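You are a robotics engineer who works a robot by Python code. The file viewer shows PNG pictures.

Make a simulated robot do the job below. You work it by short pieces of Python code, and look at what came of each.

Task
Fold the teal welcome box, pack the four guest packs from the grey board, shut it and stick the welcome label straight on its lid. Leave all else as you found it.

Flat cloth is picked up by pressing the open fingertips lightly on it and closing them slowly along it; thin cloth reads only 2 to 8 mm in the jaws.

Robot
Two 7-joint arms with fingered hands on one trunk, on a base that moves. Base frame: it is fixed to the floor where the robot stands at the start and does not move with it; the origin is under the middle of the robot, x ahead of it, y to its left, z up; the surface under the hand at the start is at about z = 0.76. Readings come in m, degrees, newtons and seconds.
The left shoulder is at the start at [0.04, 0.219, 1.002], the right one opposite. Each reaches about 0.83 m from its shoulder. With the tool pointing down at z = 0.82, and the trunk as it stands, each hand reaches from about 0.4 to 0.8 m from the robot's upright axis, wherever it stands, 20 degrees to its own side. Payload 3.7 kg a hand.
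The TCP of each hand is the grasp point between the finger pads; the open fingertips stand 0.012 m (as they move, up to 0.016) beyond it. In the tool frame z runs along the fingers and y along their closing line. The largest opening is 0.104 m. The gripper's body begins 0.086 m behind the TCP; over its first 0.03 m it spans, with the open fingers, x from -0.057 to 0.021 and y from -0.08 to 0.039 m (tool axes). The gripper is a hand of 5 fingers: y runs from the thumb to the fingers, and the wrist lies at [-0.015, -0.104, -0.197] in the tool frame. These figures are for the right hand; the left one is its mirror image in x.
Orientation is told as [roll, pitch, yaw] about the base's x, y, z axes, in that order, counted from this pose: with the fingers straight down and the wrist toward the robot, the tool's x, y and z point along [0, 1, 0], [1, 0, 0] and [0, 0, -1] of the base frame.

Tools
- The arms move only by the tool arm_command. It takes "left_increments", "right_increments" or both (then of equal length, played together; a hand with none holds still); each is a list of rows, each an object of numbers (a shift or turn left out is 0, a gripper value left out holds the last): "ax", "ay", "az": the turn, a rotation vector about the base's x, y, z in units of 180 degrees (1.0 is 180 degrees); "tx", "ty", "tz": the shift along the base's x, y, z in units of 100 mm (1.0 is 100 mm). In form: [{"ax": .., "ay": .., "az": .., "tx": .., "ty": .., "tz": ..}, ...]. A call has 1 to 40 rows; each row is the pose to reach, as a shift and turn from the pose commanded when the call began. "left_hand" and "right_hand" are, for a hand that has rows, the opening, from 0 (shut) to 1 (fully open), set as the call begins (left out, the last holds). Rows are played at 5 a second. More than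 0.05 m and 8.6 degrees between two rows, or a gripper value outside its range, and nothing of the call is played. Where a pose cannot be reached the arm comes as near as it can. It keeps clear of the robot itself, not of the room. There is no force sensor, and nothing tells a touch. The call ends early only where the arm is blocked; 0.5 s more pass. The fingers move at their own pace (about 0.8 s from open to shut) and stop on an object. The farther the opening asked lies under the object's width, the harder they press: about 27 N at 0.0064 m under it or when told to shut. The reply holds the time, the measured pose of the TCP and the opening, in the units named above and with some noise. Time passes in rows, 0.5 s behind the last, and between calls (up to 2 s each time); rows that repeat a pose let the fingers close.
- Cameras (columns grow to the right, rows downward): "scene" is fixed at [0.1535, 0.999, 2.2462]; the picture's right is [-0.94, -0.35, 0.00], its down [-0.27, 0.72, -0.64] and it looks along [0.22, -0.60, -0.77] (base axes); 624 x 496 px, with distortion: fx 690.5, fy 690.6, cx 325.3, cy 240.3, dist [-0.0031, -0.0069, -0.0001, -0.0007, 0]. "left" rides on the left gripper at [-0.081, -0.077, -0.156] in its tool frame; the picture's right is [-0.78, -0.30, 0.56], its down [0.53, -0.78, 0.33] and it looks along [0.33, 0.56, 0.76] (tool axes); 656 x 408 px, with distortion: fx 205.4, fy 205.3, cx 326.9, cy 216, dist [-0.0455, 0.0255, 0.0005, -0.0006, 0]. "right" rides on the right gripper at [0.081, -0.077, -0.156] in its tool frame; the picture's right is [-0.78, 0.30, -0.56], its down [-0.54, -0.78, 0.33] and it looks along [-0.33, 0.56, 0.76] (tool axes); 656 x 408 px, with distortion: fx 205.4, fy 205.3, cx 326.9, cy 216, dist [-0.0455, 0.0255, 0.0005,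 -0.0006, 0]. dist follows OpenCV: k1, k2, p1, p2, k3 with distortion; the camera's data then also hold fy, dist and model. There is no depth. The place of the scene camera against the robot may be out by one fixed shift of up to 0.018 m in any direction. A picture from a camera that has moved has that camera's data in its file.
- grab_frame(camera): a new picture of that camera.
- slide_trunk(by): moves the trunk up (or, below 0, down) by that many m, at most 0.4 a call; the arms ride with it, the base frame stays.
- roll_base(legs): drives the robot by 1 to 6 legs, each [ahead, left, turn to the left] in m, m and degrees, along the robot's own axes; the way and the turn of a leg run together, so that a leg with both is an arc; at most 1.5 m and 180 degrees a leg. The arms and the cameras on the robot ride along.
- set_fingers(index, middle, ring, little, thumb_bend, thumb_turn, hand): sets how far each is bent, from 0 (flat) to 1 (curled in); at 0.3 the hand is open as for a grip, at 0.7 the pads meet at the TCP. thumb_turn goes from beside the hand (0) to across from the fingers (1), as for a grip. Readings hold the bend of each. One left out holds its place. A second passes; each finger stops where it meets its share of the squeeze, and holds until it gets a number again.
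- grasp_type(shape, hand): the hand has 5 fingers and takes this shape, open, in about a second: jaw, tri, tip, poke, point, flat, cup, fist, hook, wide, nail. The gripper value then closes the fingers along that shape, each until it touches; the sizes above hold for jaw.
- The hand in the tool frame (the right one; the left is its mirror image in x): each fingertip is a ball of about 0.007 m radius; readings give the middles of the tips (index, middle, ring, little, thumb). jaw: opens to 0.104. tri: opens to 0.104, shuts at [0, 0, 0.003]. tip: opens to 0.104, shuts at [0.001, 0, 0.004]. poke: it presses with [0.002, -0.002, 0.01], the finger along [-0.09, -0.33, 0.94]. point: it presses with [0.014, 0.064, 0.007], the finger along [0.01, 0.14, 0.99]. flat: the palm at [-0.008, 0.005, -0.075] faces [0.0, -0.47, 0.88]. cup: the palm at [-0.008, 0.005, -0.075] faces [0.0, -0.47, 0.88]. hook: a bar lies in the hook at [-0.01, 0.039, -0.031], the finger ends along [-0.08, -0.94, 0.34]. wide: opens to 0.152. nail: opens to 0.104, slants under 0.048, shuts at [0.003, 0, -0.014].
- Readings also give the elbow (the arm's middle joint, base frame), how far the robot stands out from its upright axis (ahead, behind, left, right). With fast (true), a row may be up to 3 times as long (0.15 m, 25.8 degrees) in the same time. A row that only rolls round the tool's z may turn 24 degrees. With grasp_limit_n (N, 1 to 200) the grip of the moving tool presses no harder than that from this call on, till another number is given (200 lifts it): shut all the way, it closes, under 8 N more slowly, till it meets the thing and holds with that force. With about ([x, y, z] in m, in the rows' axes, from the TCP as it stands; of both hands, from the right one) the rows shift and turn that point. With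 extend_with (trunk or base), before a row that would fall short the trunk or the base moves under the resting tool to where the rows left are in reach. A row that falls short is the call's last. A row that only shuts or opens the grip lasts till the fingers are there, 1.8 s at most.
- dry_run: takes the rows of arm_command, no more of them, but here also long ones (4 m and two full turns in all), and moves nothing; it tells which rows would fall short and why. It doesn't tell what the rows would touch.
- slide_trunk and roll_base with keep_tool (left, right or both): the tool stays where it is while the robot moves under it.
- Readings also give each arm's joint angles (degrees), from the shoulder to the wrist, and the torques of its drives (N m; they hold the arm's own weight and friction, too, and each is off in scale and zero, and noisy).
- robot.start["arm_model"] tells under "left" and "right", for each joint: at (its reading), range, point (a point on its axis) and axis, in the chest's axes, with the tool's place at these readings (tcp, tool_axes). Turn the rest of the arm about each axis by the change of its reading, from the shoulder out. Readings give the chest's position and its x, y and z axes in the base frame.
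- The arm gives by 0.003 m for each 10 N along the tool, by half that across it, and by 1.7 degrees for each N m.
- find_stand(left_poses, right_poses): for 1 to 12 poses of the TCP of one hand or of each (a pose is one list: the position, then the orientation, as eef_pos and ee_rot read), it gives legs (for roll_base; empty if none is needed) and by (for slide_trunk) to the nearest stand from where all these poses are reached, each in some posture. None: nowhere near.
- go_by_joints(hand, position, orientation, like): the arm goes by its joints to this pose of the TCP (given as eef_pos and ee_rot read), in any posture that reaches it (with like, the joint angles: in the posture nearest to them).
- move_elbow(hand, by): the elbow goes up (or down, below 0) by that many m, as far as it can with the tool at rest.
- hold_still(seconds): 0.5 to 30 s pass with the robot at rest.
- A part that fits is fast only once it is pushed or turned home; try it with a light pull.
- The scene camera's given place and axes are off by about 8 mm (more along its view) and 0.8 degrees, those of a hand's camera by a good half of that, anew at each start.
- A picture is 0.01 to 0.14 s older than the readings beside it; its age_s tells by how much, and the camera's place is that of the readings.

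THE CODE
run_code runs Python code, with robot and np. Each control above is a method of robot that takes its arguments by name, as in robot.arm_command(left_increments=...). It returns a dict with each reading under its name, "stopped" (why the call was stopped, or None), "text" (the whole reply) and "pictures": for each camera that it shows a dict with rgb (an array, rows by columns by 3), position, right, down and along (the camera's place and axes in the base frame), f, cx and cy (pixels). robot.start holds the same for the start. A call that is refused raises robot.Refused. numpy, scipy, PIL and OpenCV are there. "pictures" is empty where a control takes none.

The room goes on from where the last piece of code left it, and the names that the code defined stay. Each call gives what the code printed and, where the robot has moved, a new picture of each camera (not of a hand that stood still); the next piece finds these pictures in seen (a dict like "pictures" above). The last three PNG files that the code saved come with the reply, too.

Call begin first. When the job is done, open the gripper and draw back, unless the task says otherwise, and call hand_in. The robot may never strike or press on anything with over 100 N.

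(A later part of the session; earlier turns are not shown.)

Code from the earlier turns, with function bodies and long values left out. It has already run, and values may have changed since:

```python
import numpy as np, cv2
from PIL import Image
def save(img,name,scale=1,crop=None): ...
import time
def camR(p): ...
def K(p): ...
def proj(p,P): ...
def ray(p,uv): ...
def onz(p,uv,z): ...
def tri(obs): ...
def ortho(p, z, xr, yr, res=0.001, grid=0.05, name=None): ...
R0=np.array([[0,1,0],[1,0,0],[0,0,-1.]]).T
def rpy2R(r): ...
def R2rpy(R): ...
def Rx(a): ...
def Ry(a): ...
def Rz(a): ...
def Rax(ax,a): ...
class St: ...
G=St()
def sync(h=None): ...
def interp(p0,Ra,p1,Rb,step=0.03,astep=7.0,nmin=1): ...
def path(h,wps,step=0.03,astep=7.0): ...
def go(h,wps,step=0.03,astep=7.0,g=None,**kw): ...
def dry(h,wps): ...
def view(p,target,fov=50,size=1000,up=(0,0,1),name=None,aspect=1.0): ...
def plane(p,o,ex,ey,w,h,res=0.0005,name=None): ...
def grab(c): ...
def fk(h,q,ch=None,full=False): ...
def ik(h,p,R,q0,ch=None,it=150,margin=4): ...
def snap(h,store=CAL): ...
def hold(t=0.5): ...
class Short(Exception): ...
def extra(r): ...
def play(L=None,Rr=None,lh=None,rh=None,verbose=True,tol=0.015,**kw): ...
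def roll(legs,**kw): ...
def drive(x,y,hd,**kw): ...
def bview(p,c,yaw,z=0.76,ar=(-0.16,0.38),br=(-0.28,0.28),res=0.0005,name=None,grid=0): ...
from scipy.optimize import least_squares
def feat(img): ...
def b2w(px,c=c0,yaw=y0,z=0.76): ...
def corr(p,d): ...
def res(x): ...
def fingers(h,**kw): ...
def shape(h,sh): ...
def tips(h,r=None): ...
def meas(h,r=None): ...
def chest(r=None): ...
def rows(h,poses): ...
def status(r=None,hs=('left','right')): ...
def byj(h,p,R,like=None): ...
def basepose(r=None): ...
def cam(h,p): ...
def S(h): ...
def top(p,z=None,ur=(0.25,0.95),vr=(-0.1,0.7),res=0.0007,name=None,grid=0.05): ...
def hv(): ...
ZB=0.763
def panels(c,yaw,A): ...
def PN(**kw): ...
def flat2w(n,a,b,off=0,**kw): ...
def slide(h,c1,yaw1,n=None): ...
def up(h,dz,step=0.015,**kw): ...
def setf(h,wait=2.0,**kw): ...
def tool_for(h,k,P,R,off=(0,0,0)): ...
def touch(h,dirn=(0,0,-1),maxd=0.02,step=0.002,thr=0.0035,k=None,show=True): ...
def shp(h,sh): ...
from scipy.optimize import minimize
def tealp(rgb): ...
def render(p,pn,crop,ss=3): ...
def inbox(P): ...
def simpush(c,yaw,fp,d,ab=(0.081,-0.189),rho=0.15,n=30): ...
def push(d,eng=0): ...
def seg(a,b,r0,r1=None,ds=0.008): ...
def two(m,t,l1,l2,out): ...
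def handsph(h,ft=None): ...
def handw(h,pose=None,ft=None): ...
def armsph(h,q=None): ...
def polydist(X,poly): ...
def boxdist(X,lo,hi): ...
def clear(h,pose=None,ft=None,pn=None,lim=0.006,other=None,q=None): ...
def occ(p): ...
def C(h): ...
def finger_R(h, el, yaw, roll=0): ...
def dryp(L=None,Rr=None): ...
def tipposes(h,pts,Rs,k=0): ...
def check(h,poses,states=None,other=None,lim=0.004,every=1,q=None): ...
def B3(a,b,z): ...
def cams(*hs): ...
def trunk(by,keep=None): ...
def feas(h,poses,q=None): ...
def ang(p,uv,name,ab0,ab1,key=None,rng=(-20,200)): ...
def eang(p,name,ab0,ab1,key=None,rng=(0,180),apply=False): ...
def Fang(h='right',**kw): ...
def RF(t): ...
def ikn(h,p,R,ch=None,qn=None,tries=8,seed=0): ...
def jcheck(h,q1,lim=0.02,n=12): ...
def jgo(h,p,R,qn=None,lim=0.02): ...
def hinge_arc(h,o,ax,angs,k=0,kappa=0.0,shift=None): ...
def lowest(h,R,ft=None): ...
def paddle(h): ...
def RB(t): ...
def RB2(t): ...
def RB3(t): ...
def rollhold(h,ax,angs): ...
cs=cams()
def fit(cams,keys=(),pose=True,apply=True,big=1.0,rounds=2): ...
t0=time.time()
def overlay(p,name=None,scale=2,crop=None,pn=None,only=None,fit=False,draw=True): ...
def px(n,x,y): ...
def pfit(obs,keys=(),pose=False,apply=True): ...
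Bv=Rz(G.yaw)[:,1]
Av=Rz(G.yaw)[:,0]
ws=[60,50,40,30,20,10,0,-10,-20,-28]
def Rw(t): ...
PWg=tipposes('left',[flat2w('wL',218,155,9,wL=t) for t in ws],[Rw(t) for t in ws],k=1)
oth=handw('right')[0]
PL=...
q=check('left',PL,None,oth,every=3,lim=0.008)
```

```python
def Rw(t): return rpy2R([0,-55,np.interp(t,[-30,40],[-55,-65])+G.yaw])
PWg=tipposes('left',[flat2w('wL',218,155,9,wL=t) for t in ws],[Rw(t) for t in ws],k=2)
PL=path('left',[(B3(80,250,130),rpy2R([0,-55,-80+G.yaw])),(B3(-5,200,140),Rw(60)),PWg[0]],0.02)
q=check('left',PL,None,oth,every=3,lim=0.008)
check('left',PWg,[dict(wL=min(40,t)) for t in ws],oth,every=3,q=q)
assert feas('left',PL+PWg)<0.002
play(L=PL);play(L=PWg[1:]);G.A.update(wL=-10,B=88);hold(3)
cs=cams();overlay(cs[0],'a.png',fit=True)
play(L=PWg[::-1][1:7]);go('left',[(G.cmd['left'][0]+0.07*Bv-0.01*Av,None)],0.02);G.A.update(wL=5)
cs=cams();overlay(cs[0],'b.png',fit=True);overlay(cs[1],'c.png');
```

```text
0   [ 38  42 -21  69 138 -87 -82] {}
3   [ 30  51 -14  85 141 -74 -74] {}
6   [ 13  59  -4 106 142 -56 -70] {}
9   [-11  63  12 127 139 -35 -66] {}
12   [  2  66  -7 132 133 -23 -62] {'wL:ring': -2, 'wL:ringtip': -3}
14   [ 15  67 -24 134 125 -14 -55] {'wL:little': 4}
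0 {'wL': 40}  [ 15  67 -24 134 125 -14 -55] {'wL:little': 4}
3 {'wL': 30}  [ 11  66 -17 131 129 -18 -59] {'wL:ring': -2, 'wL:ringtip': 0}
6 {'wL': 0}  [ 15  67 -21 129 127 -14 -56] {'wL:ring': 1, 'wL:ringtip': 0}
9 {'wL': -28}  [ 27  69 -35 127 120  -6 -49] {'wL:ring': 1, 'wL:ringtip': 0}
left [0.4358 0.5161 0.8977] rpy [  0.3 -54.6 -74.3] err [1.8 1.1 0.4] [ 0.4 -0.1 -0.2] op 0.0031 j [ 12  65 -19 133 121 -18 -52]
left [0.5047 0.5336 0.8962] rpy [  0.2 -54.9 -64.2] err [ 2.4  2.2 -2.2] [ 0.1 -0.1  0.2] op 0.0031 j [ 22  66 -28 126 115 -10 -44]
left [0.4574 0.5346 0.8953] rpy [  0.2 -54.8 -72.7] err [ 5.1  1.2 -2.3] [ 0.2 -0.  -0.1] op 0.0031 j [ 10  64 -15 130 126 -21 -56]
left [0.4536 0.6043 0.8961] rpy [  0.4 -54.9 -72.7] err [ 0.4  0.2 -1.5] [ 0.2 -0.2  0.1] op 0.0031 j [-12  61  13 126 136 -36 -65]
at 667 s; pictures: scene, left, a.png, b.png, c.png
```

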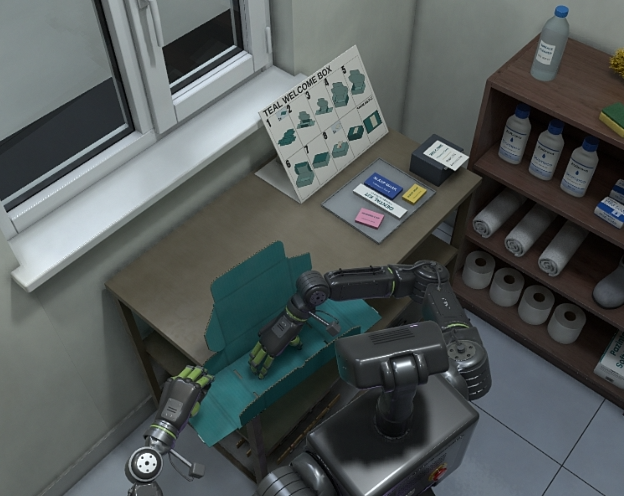

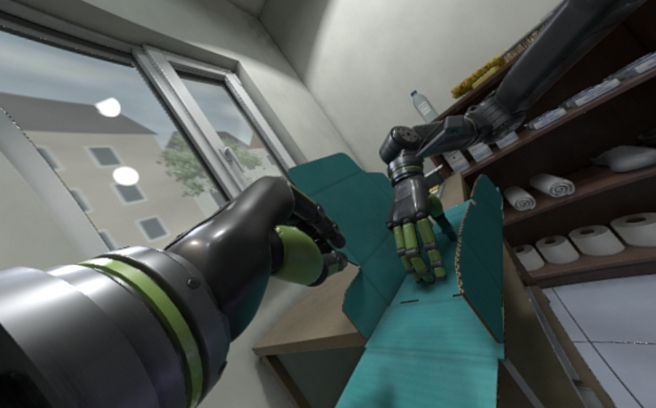

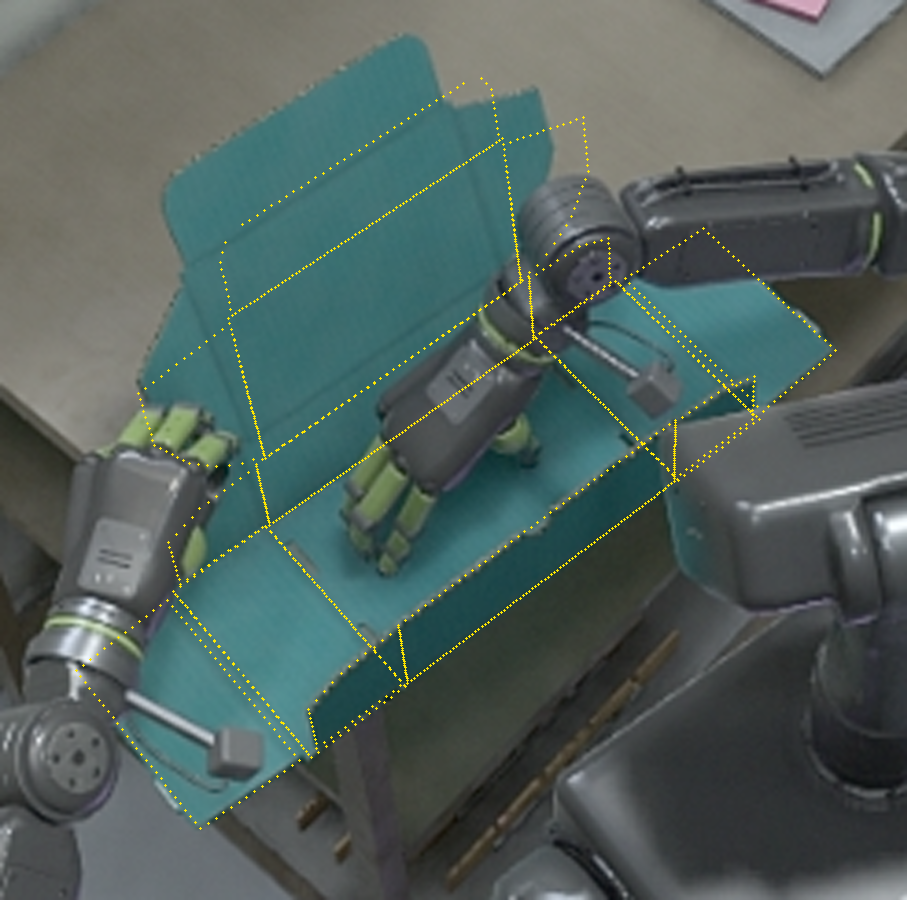

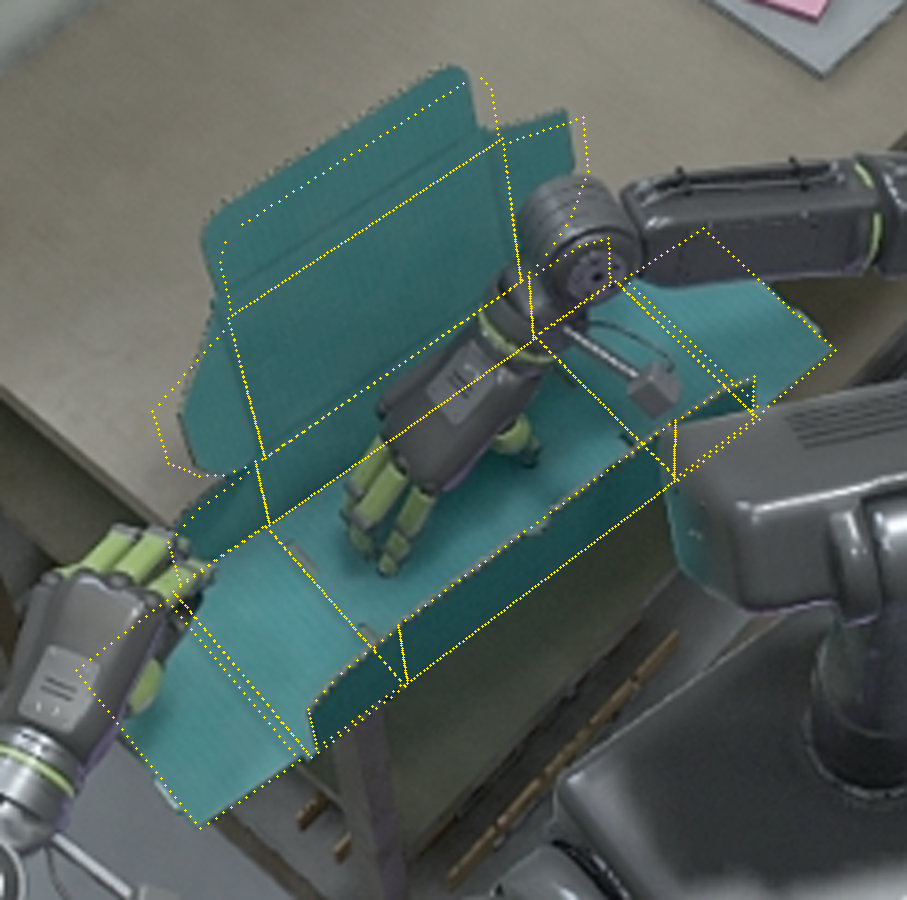

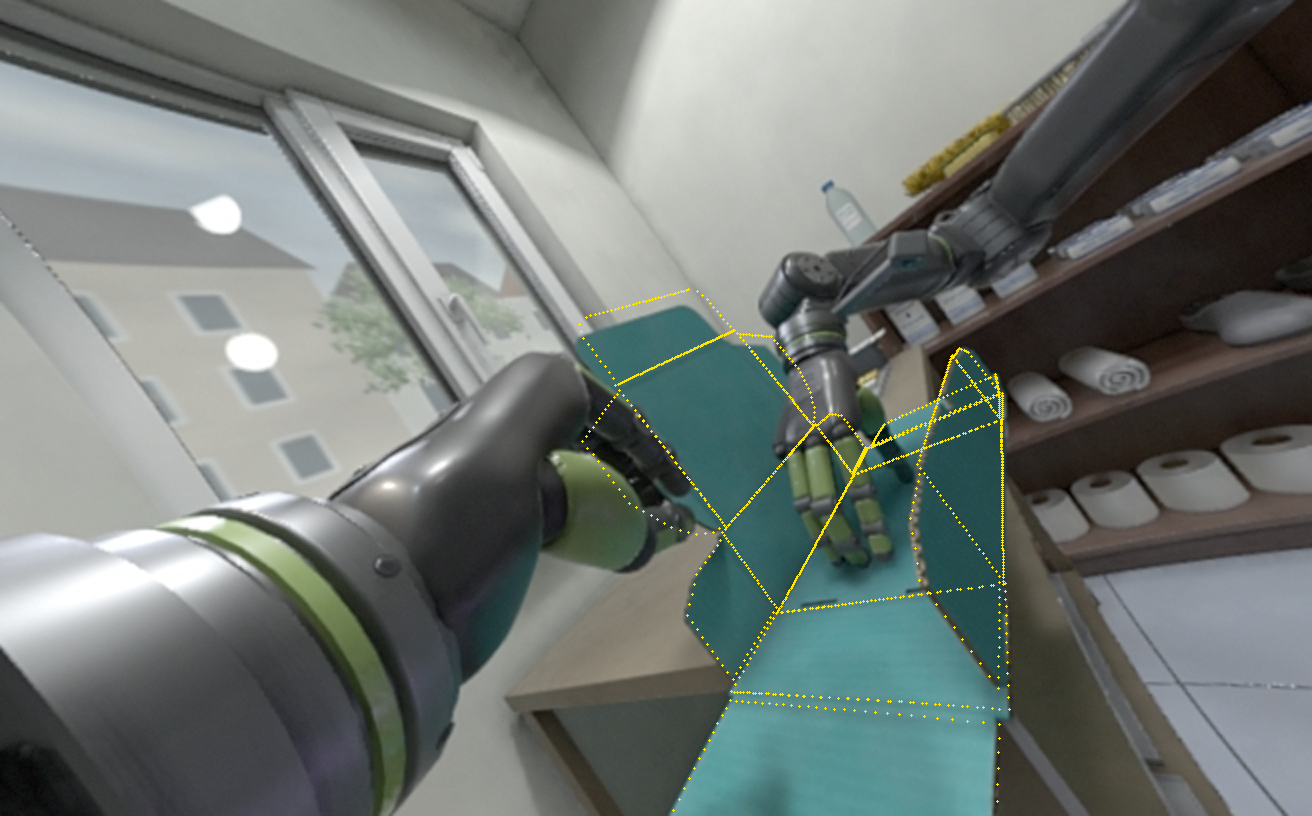

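```python
pfit([('b',178,413,'wL',263,169),('b',566,110,'wR',263,-169),('b',212,293,'lid',291.5,105),('b',480,128,'lid',291.5,-105),('b',208,222,'T',354,95),('b',460,67,'T',354,-95),('c',686,617,'eBL',129,182),('c',724,531,'B',147.5,110)],['B','lid','wL','wR','T'])
overlay(cs[0],'b.png',fit=True);overlay(cs[2],'a.png');
```

```text
pfit [0.4233 0.4004] -8.9 {'B': 88.4, 'lid': -11.4, 'wL': 33.2, 'wR': 0.6, 'T': 8.3} res mm [ 0.1 -0.9  1.4 -2.7 -1.4  4.4  2.1 -3.3 -1.   1.6  1.1 -2.5  0.7 -1.3 -0.3 -0.2]
at 667 s; pictures: b.png, a.png
```

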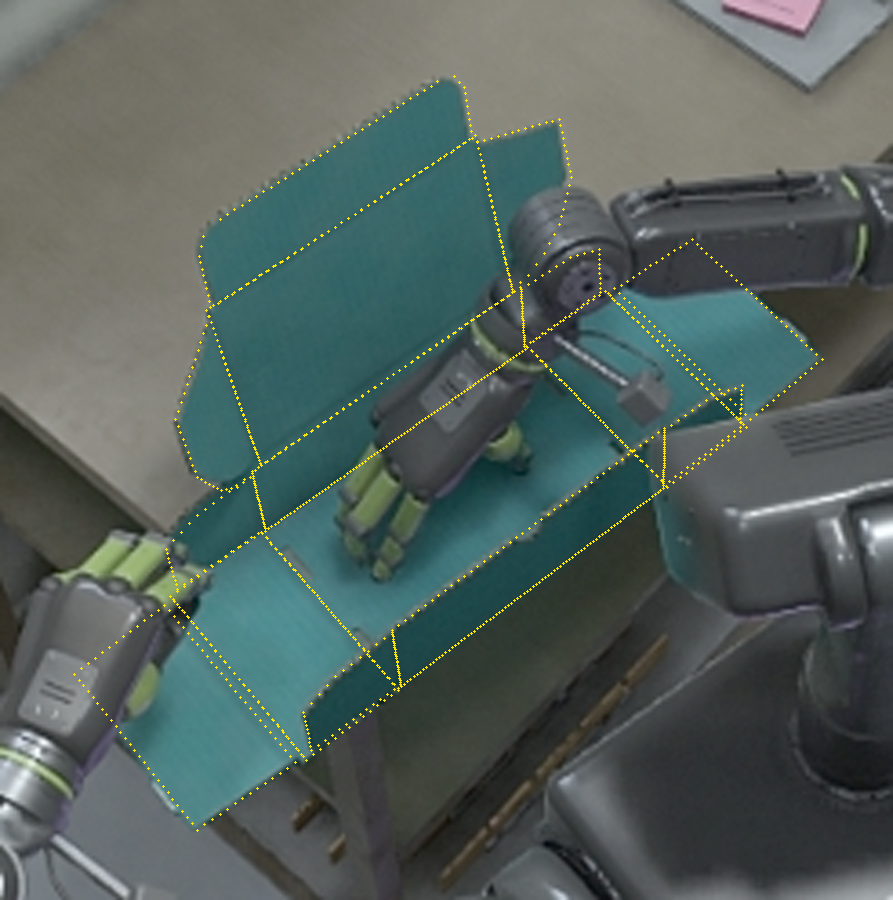

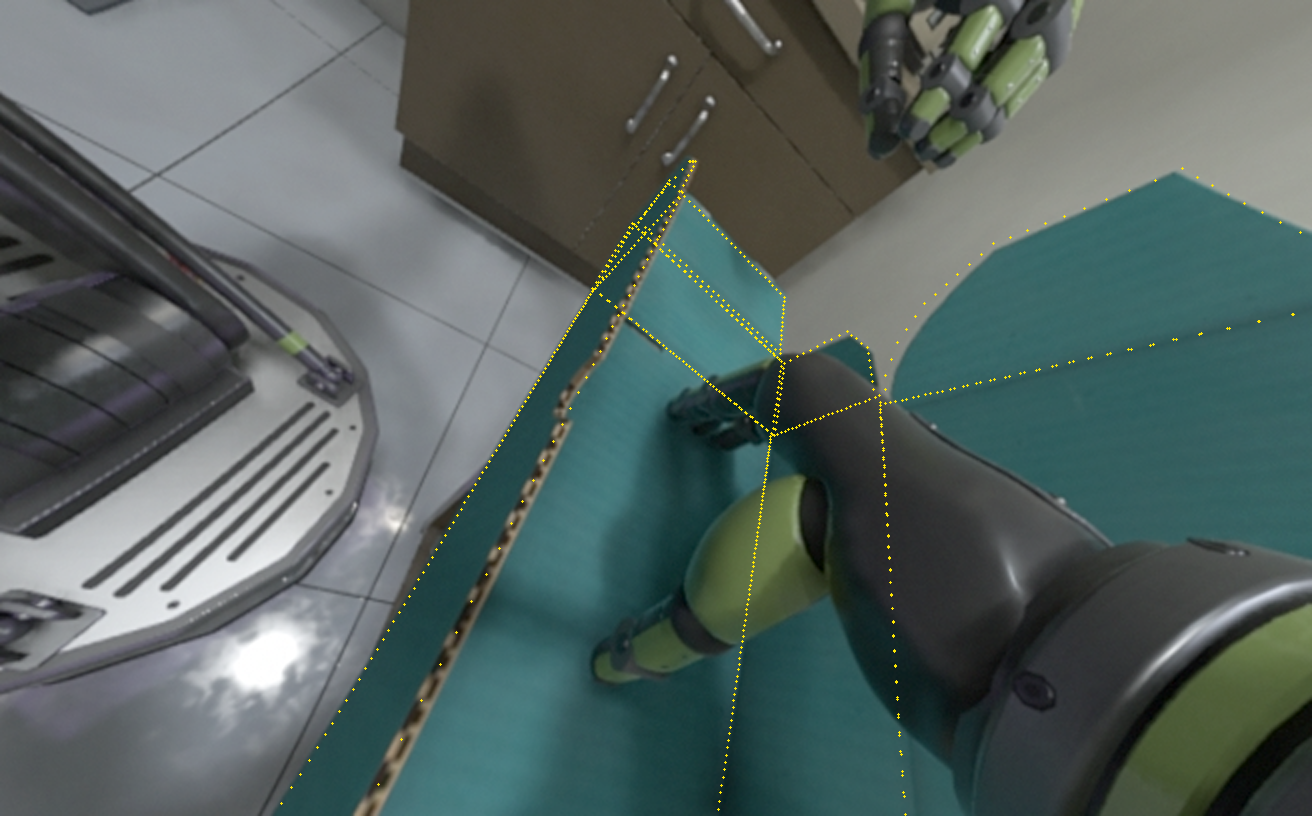

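```python
def pinchR(n,down,fing,tilt=0,**kw):
    # down: flat direction of tool z in the panel; fing: +1 fingers on the inner face, -1 on the outer face
    Rp=PN(**kw)[n][1][0];z=Rp@np.array([down[0],down[1],0.]);z/=np.linalg.norm(z);y=fing*Rp[:,2];x=np.cross(y,z)
    R=np.stack([x,y,z],1);return R@Rx(tilt)
print(R2rpy(R0@Rx(-20)))
G.A.update(lid=-10,T=3)
go('left',[(B3(0,260,200),rpy2R([0,-35,-60+G.yaw]))])
shp('left','jaw');go('left',[(None,None)],g=0.4);hold(1);print(G.last['left_fingertips'])
ws=[33,25,17,9,1,-7,-15,-22,-28]
PWg=[(flat2w('wL',240,140,0,wL=t),pinchR('wL',(-1,0),-1,-20,wL=t)) for t in ws]
print([np.round(R2rpy(x[1])) for x in PWg[::4]])
upv=PN()['lid'][1][0][:,0]
pre=(PWg[0][0]+0.065*upv,PWg[0][1])
oth=np.vstack([handw('right')[0],armsph('right')])
for dz in(0,0.1):
    ch=chest();ch=(ch[0]+[0,0,dz],ch[1]);print(dz,[ (np.round(q_),round(e_,3)) for q_,e_ in (ikn('left',*x,ch=ch) for x in(pre,PWg[0],PWg[-1]))])
print(clear('left',pre,other=oth),clear('left',PWg[0],other=oth),clear('left',PWg[-1],pn=PN(wL=-28),other=oth))
```

```text
[  0. -20.   0.]
left [0.468  0.6572 0.9627] rpy [ -0.2 -34.9 -68.9] err [ 4.5 -0.1 -0.3] [ 0.   0.2 -0.1] op 0.0031 j [-20  81  38 123 130 -47 -36]
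left [0.4673 0.6571 0.962 ] rpy [ -0.2 -34.9 -68.9] err [ 3.7 -0.2 -1. ] [ 0.   0.2 -0.1] op 0.0402 j [-20  81  38 123 130 -47 -37]
[[-0.0059, 0.0283, 0.0043], [0.0108, 0.0281, 0.0039], [0.0271, 0.0285, 0.0015], [0.0417, 0.0308, -0.012], [0.0, -0.0284, 0.0027]]
[array([  6., -10.,  22.]), array([ 0., -8., -8.]), array([ -6., -10., -35.])]
0 [(array([ 127.,   22., -103.,  102.,   81., -106.,  104.]), np.float64(0.0)), (array([ 119.,   23., -103.,  110.,   75., -108.,  113.]), np.float64(0.0)), (array([ 99.,  52., -83., 114.,  73., -62.,  46.]), np.float64(0.0))]
0.1 [(array([ 112.,   23., -103.,  109.,   69., -107.,  113.]), np.float64(0.0)), (array([ 105.,   22., -106.,  113.,   63., -107.,  120.]), np.float64(0.0)), (array([ 92.,  54., -94., 117.,  58., -51.,  54.]), np.float64(0.0))]
{} {} {}
at 674 s; pictures: scene, left
```

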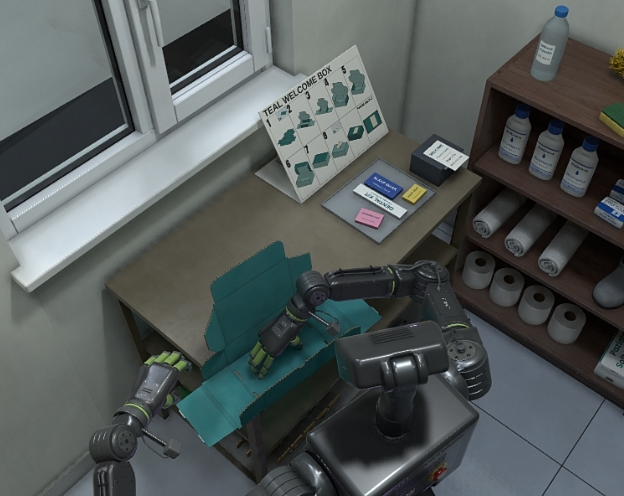

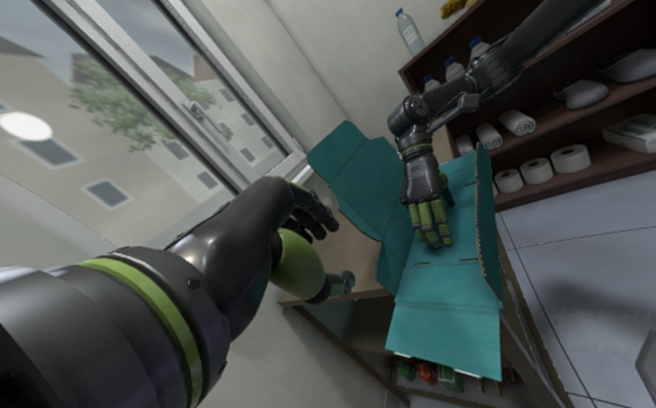

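```python
jgo('left',B3(30,270,270),rpy2R([0,-10,-30]))
PL=path('left',[(pre[0]+0.02*upv+0.05*Bv,rpy2R([3,-10,0])),pre,PWg[0]],0.015)
check('left',PL,None,oth,every=3,lim=0.008);assert feas('left',PL+PWg)<0.002
play(L=PL)
cs=cams();overlay(cs[0],'b.png',fit=True);overlay(cs[1],'c.png');overlay(cs[2],'a.png');
```

```text
q [115.  72. -73. 121.  92. -81.  35.] 0.0
None []
left [0.4945 0.6622 1.0327] rpy [ -0.4 -10.  -29.9] err [-0.2 -0.4 -0.3] [-0.3  0.2  0. ] op 0.0417 j [111  72 -69 121  91 -82  35]
0   [112  68 -70 121  87 -84  41] {}
3   [113  58 -75 121  77 -92  58] {}
6   [114  46 -79 116  70 -99  72] {}
9   [ 114   32  -84  109   68 -111   89] {}
12   [ 121   23  -98  104   77 -111  105] {}
15   [ 118   23 -100  109   75 -110  110] {}
16   [ 117   23 -101  110   74 -109  112] {}
left [0.5195 0.522  0.9277] rpy [  6.5 -10.2  22.3] err [ 0.2  0.5 -2.2] [ 0.1 -0.  -0.1] op 0.0417 j [ 125   22 -110  111   80 -101  114]
at 683 s; pictures: scene, left, b.png, c.png, a.png
```

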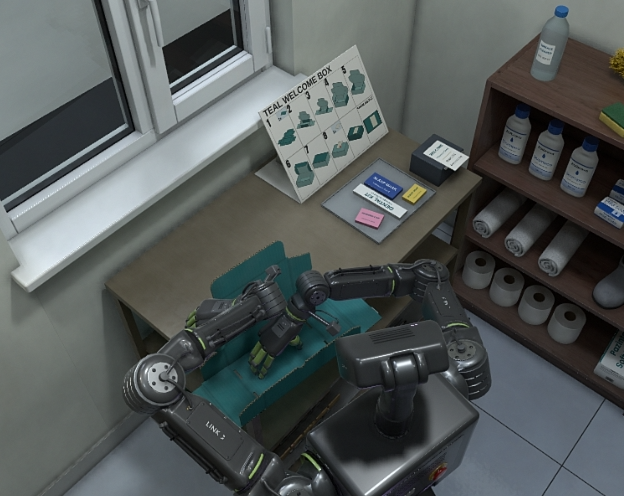

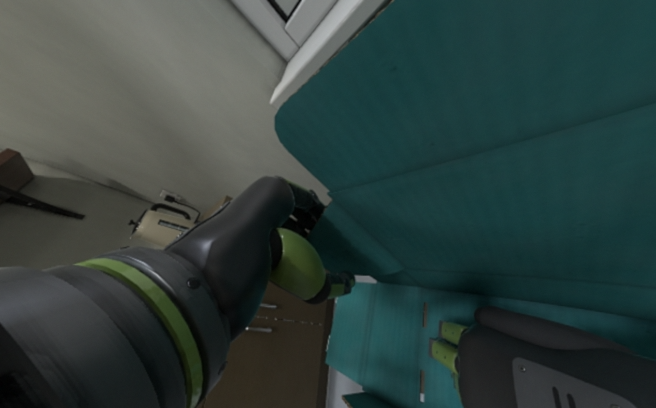

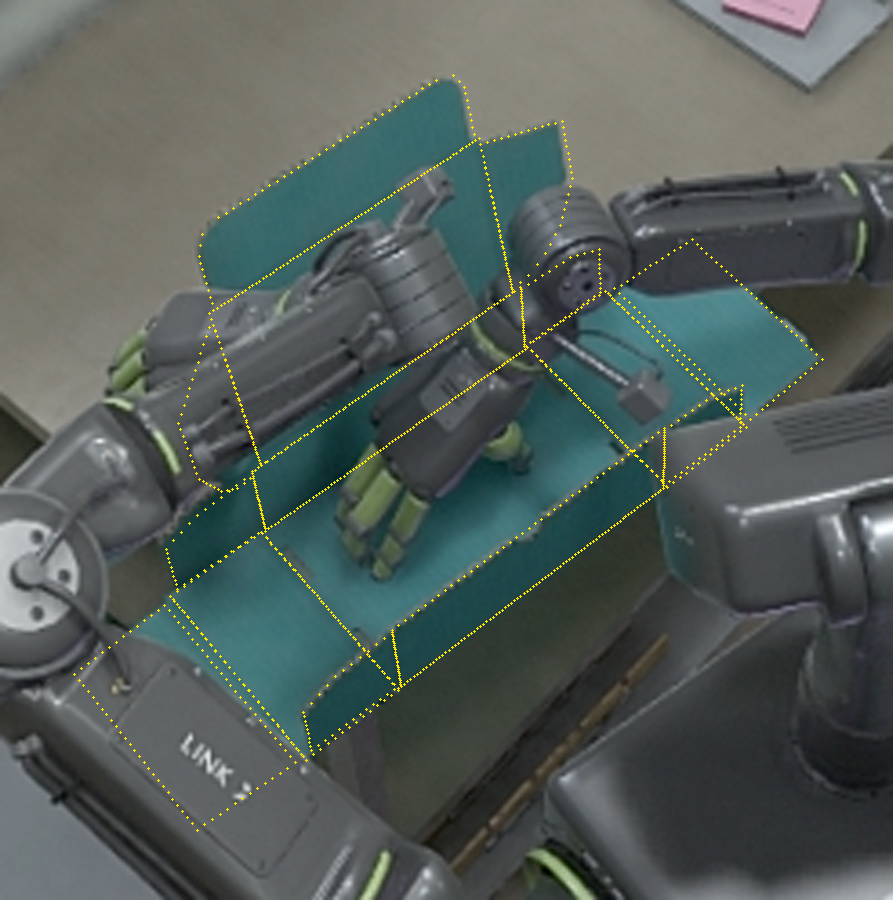

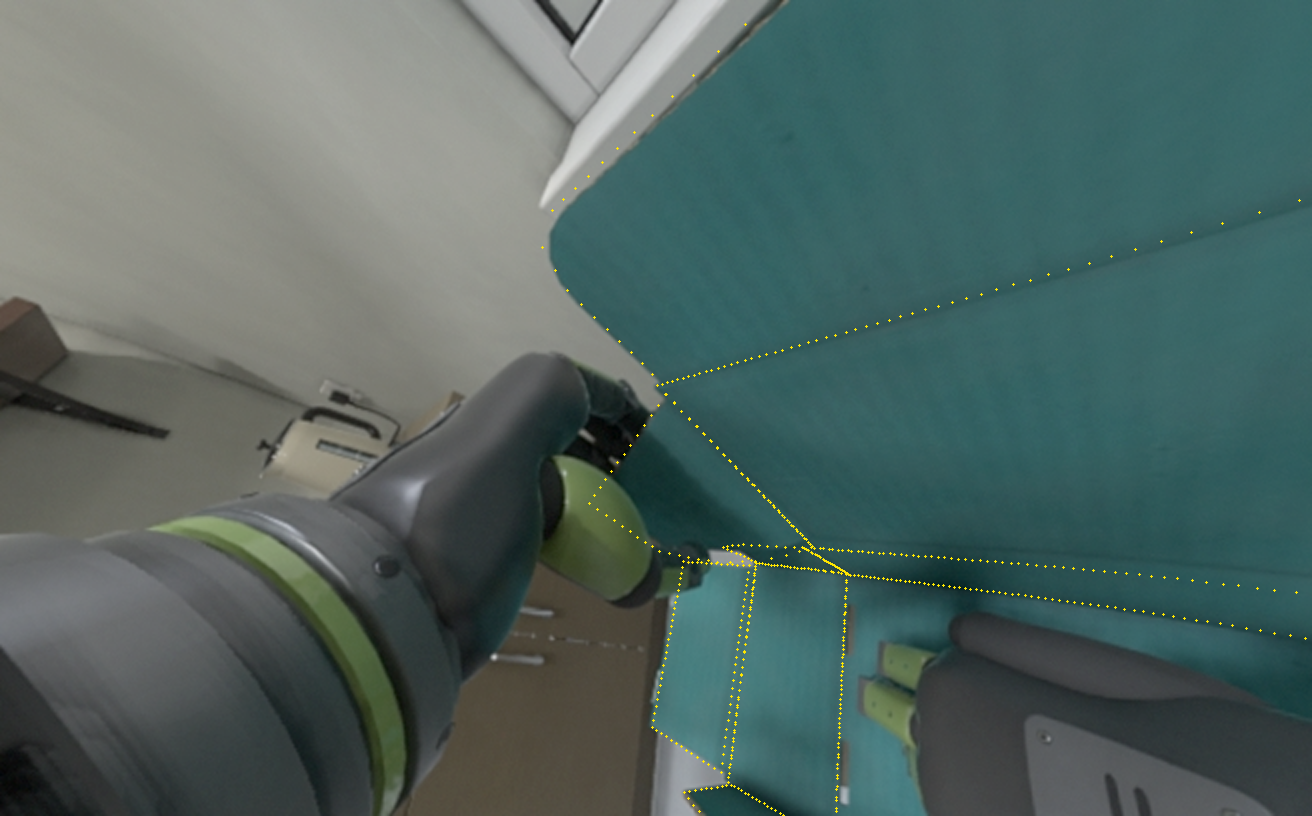

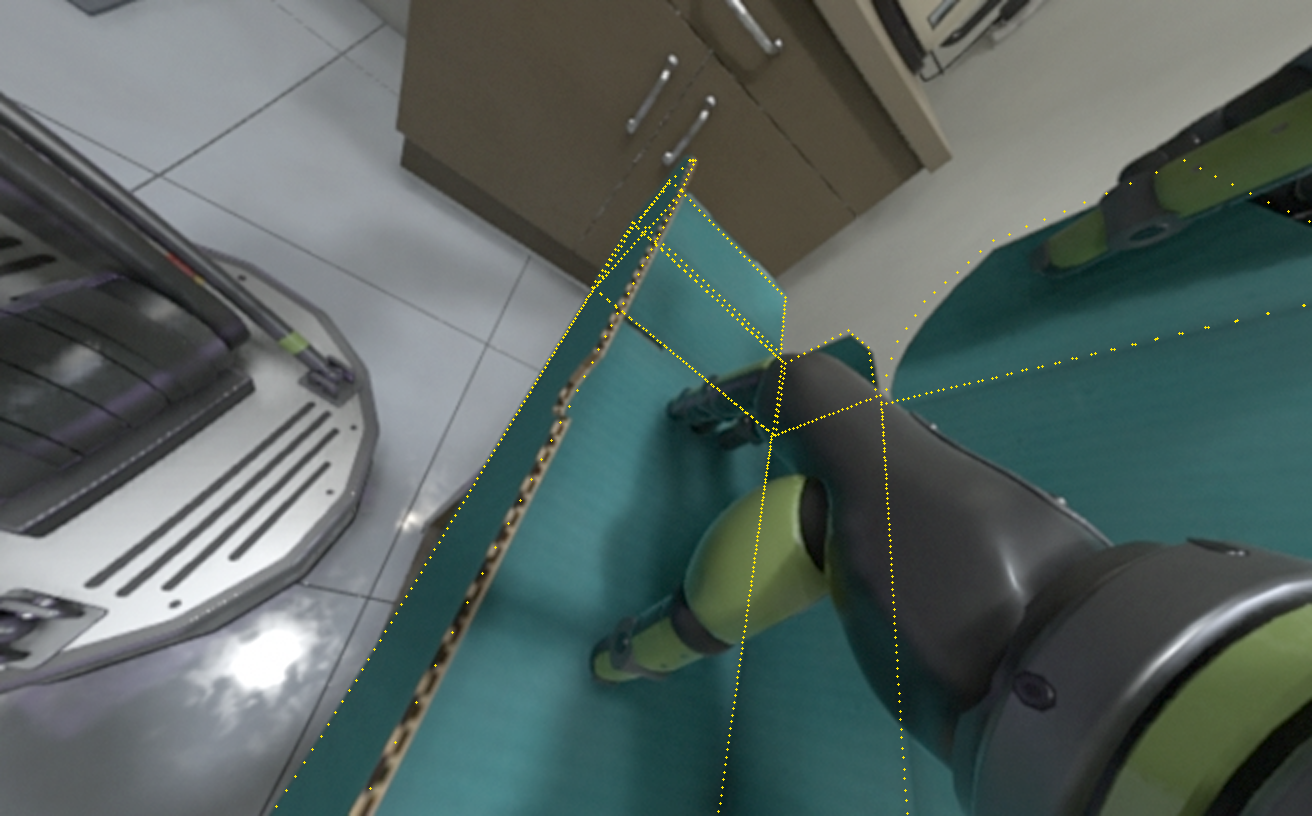

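```python
go('left',[(None,None)],g=0.0);hold(1);print(G.last['left_fingertips'])
play(L=PWg[1:]);G.A['wL']=-20;hold(4)
cs=cams();overlay(cs[2],'a.png');print(G.last['left_fingertips'])
play(L=PWg[::-1][1:5])
go('left',[(None,None)],g=0.4);hold(1)
go('left',[(G.cmd['left'][0]+0.07*upv+0.02*Bv,None)],0.015);G.A['wL']=5
cs=cams();overlay(cs[0],'b.png',fit=True);overlay(cs[2],'c.png');
```

```text
left [0.5195 0.5194 0.9272] rpy [  6.5 -10.   22.2] err [ 0.3 -2.  -2.7] [ 0.   0.2 -0.2] op 0.0 j [ 125   22 -110  111   80 -101  114]
[[-0.0055, 0.003, 0.0041], [0.0113, 0.0032, 0.0032], [0.027, 0.0031, 0.0001], [0.0423, 0.0011, -0.0121], [-0.0008, -0.0093, 0.002]]
left [0.5541 0.519  0.9212] rpy [ -5.5  -9.3 -35.6] err [ 0.3  1.4 -1.6] [ 0.2  0.3 -0.1] op 0.0 j [ 117   52 -105  114   79  -51   49]
[[-0.0062, 0.0046, 0.0048], [0.0121, 0.0019, 0.0025], [0.0267, 0.002, 0.0], [0.0423, 0.0011, -0.0121], [-0.0014, -0.0077, 0.002]]
left [0.5376 0.5229 0.9264] rpy [ 0.3 -8.4 -8.2] err [-0.4 -1.3  0.2] [ 0.1 -0.  -0.2] op 0.0 j [ 124   40 -108  120   68  -76   88]
left [0.5383 0.5244 0.9261] rpy [ 0.1 -8.6 -8. ] err [ 0.4  0.2 -0.1] [-0.1 -0.2 -0.1] op 0.0409 j [ 124   40 -108  120   68  -76   88]
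left [0.5544 0.5424 0.9952] rpy [ 0.1 -8.6 -8. ] err [-0.6  0.7  0.4] [-0.1 -0.2 -0.1] op 0.0409 j [ 129   43 -104  112   77  -78   75]
at 699 s; pictures: scene, left, a.png, b.png, c.png
```

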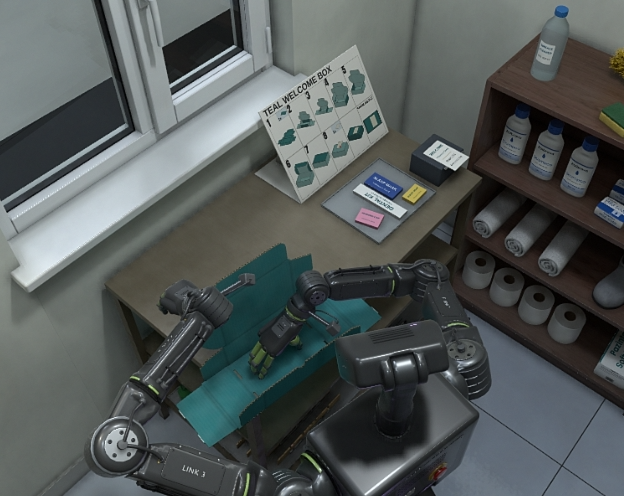

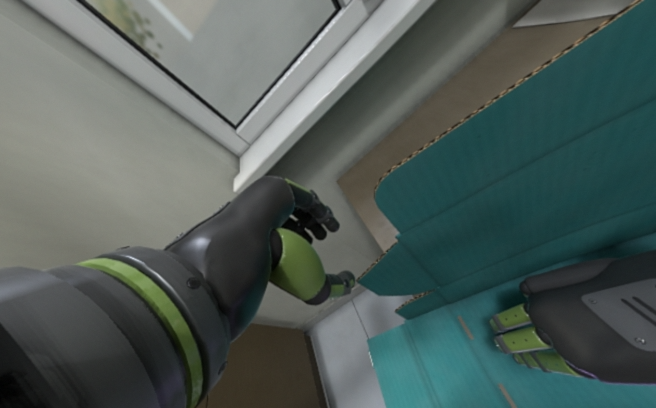

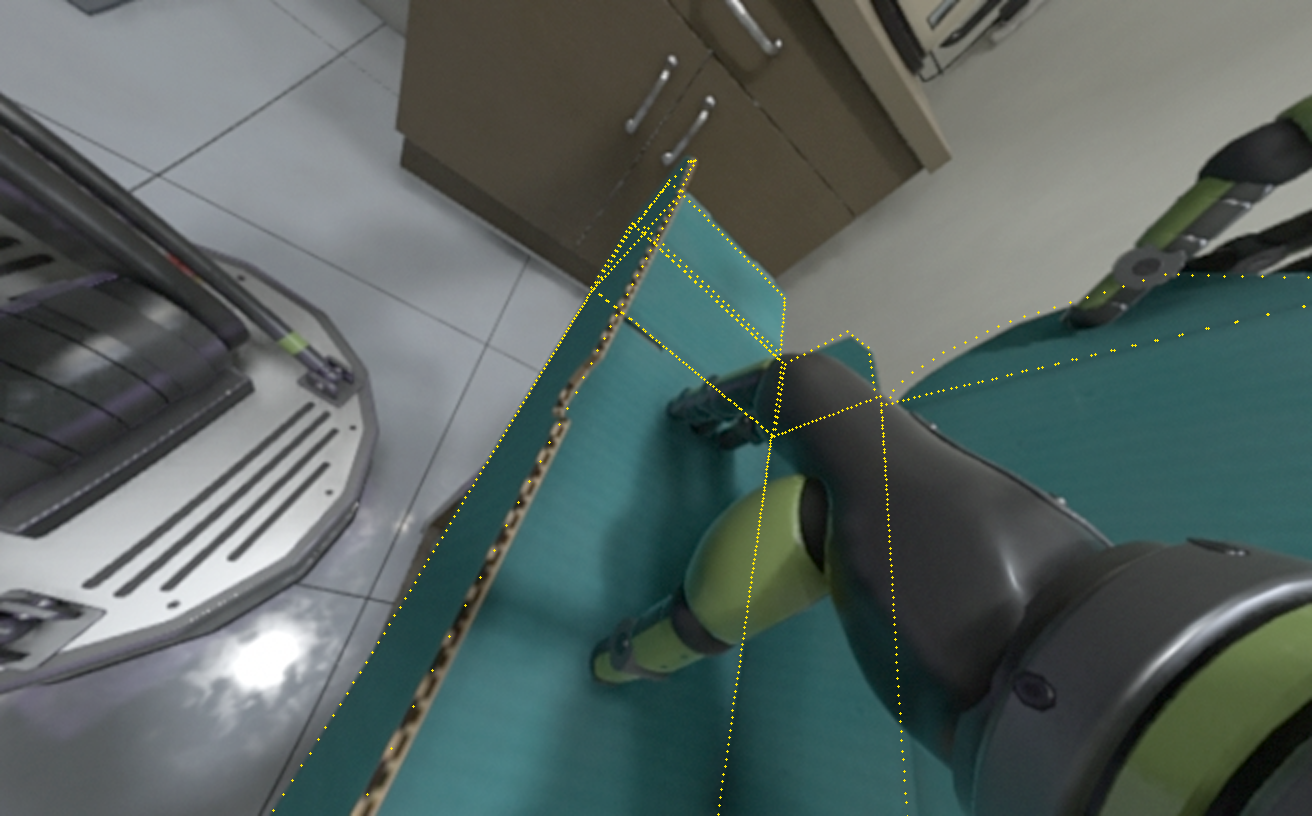

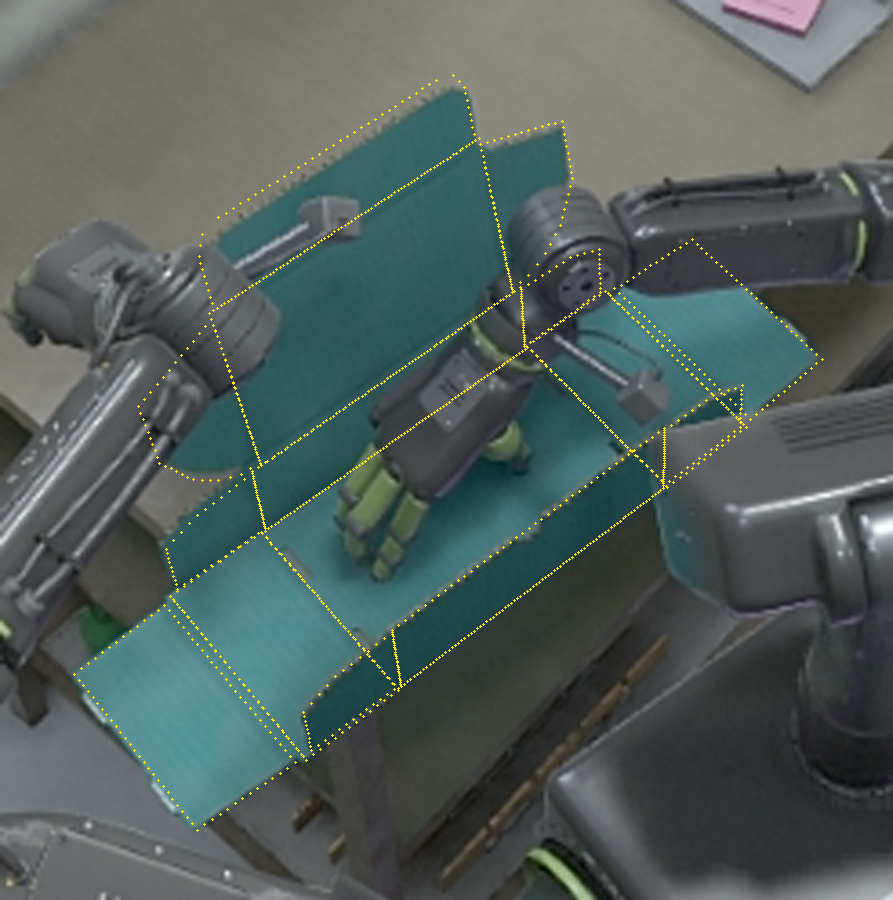

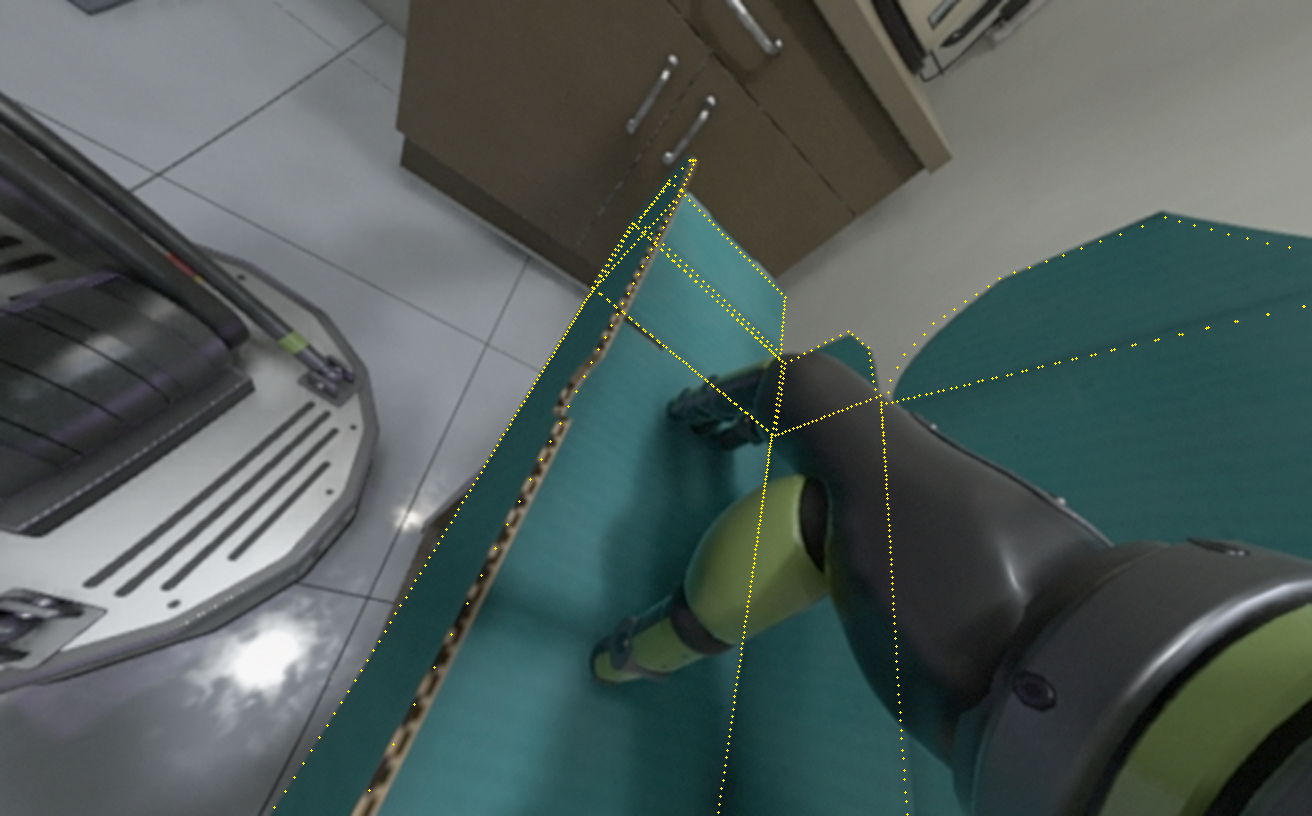

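```python
G.A.update(wL=4,lid=-8)
go('left',[(B3(20,300,220),rpy2R([0,-15,-55]))])
go('right',[(G.cmd['right'][0]+[0,0,0.03],None,0.008),(B3(-10,0,130),None),(B3(-40,-60,160),rpy2R([0,0,65]))])
drive(-0.06,0.50,-10);print(basepose())
print(paddle('left'))
cs=cams();fit(cs)
def seat(h,a,b,roll=0,press=0.013,yaw=90,lift=0.11):
    sg=1 if h=='right' else -1
    Rh=Rax(Rz(G.yaw)[:,1],roll)@rpy2R([0,0,sg*yaw+G.yaw]);Ph=B3(a,b,0)+[0,0,lowest(h,Rh)+0.0075]
    P=path(h,[(Ph+[0,0,lift],Rh),(Ph+[0,0,0.003],Rh,0.015)])
    for i in range(0,len(P),2):
        c={k:v for k,v in clear(h,P[i],lim=0.003).items() if not k.startswith(('base','table'))}
        if c: print('near',i,c)
    assert feas(h,P)<0.002
    play(**{'L' if h=='left' else 'Rr':P});go(h,[(Ph+[0,0,-press],None)],step=0.004,tol=0.03)
seat('right',2,-42,-5)
cs=cams();overlay(cs[2],'a.png');overlay(cs[1],'c.png');print(Fang(rng=(70,120)))
```

```text
left [0.4907 0.6958 0.9854] rpy [  0.1 -15.1 -55. ] err [1.2 2.1 2.4] [-0.  -0.1  0. ] op 0.0409 j [126  87 -97 118 113 -63  -8]
right [0.372  0.3472 0.9236] rpy [-0.2  0.  64.9] err [-2.5 -0.1  0.6] [-0.1 -0.2 -0.1] op 0.1037 j [ 82  45 -56 121 100 -80   0]
None [] [0.1093, 0.4856, -29.8]
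[ -0.06079073   0.49402261 -10.1       ]
[[-0.0055  0.0082  0.004 ]
 [ 0.0108  0.0077  0.0043]
 [ 0.0273  0.0095  0.0007]
 [ 0.0361 -0.0097 -0.0666]
 [-0.0003 -0.0088  0.0034]]
fit [0.4242 0.4017] -8.6 {}
right [0.4199 0.3616 0.7774] rpy [-4.9  0.1 81.4] err [0.  1.7 0.2] [-0.1  0.1  0. ] op 0.1037 j [ 69  31 -64  89  92 -73 -42]
right [0.4193 0.3618 0.7714] rpy [-5.6 -1.4 81.4] err [-0.6  1.9 10.2] [ 1.3 -0.8  0. ] op 0.1039 j [ 67  31 -63  89  91 -71 -44]
(91.5, 0.31)
at 725 s; pictures: scene, right, left, a.png, c.png
```

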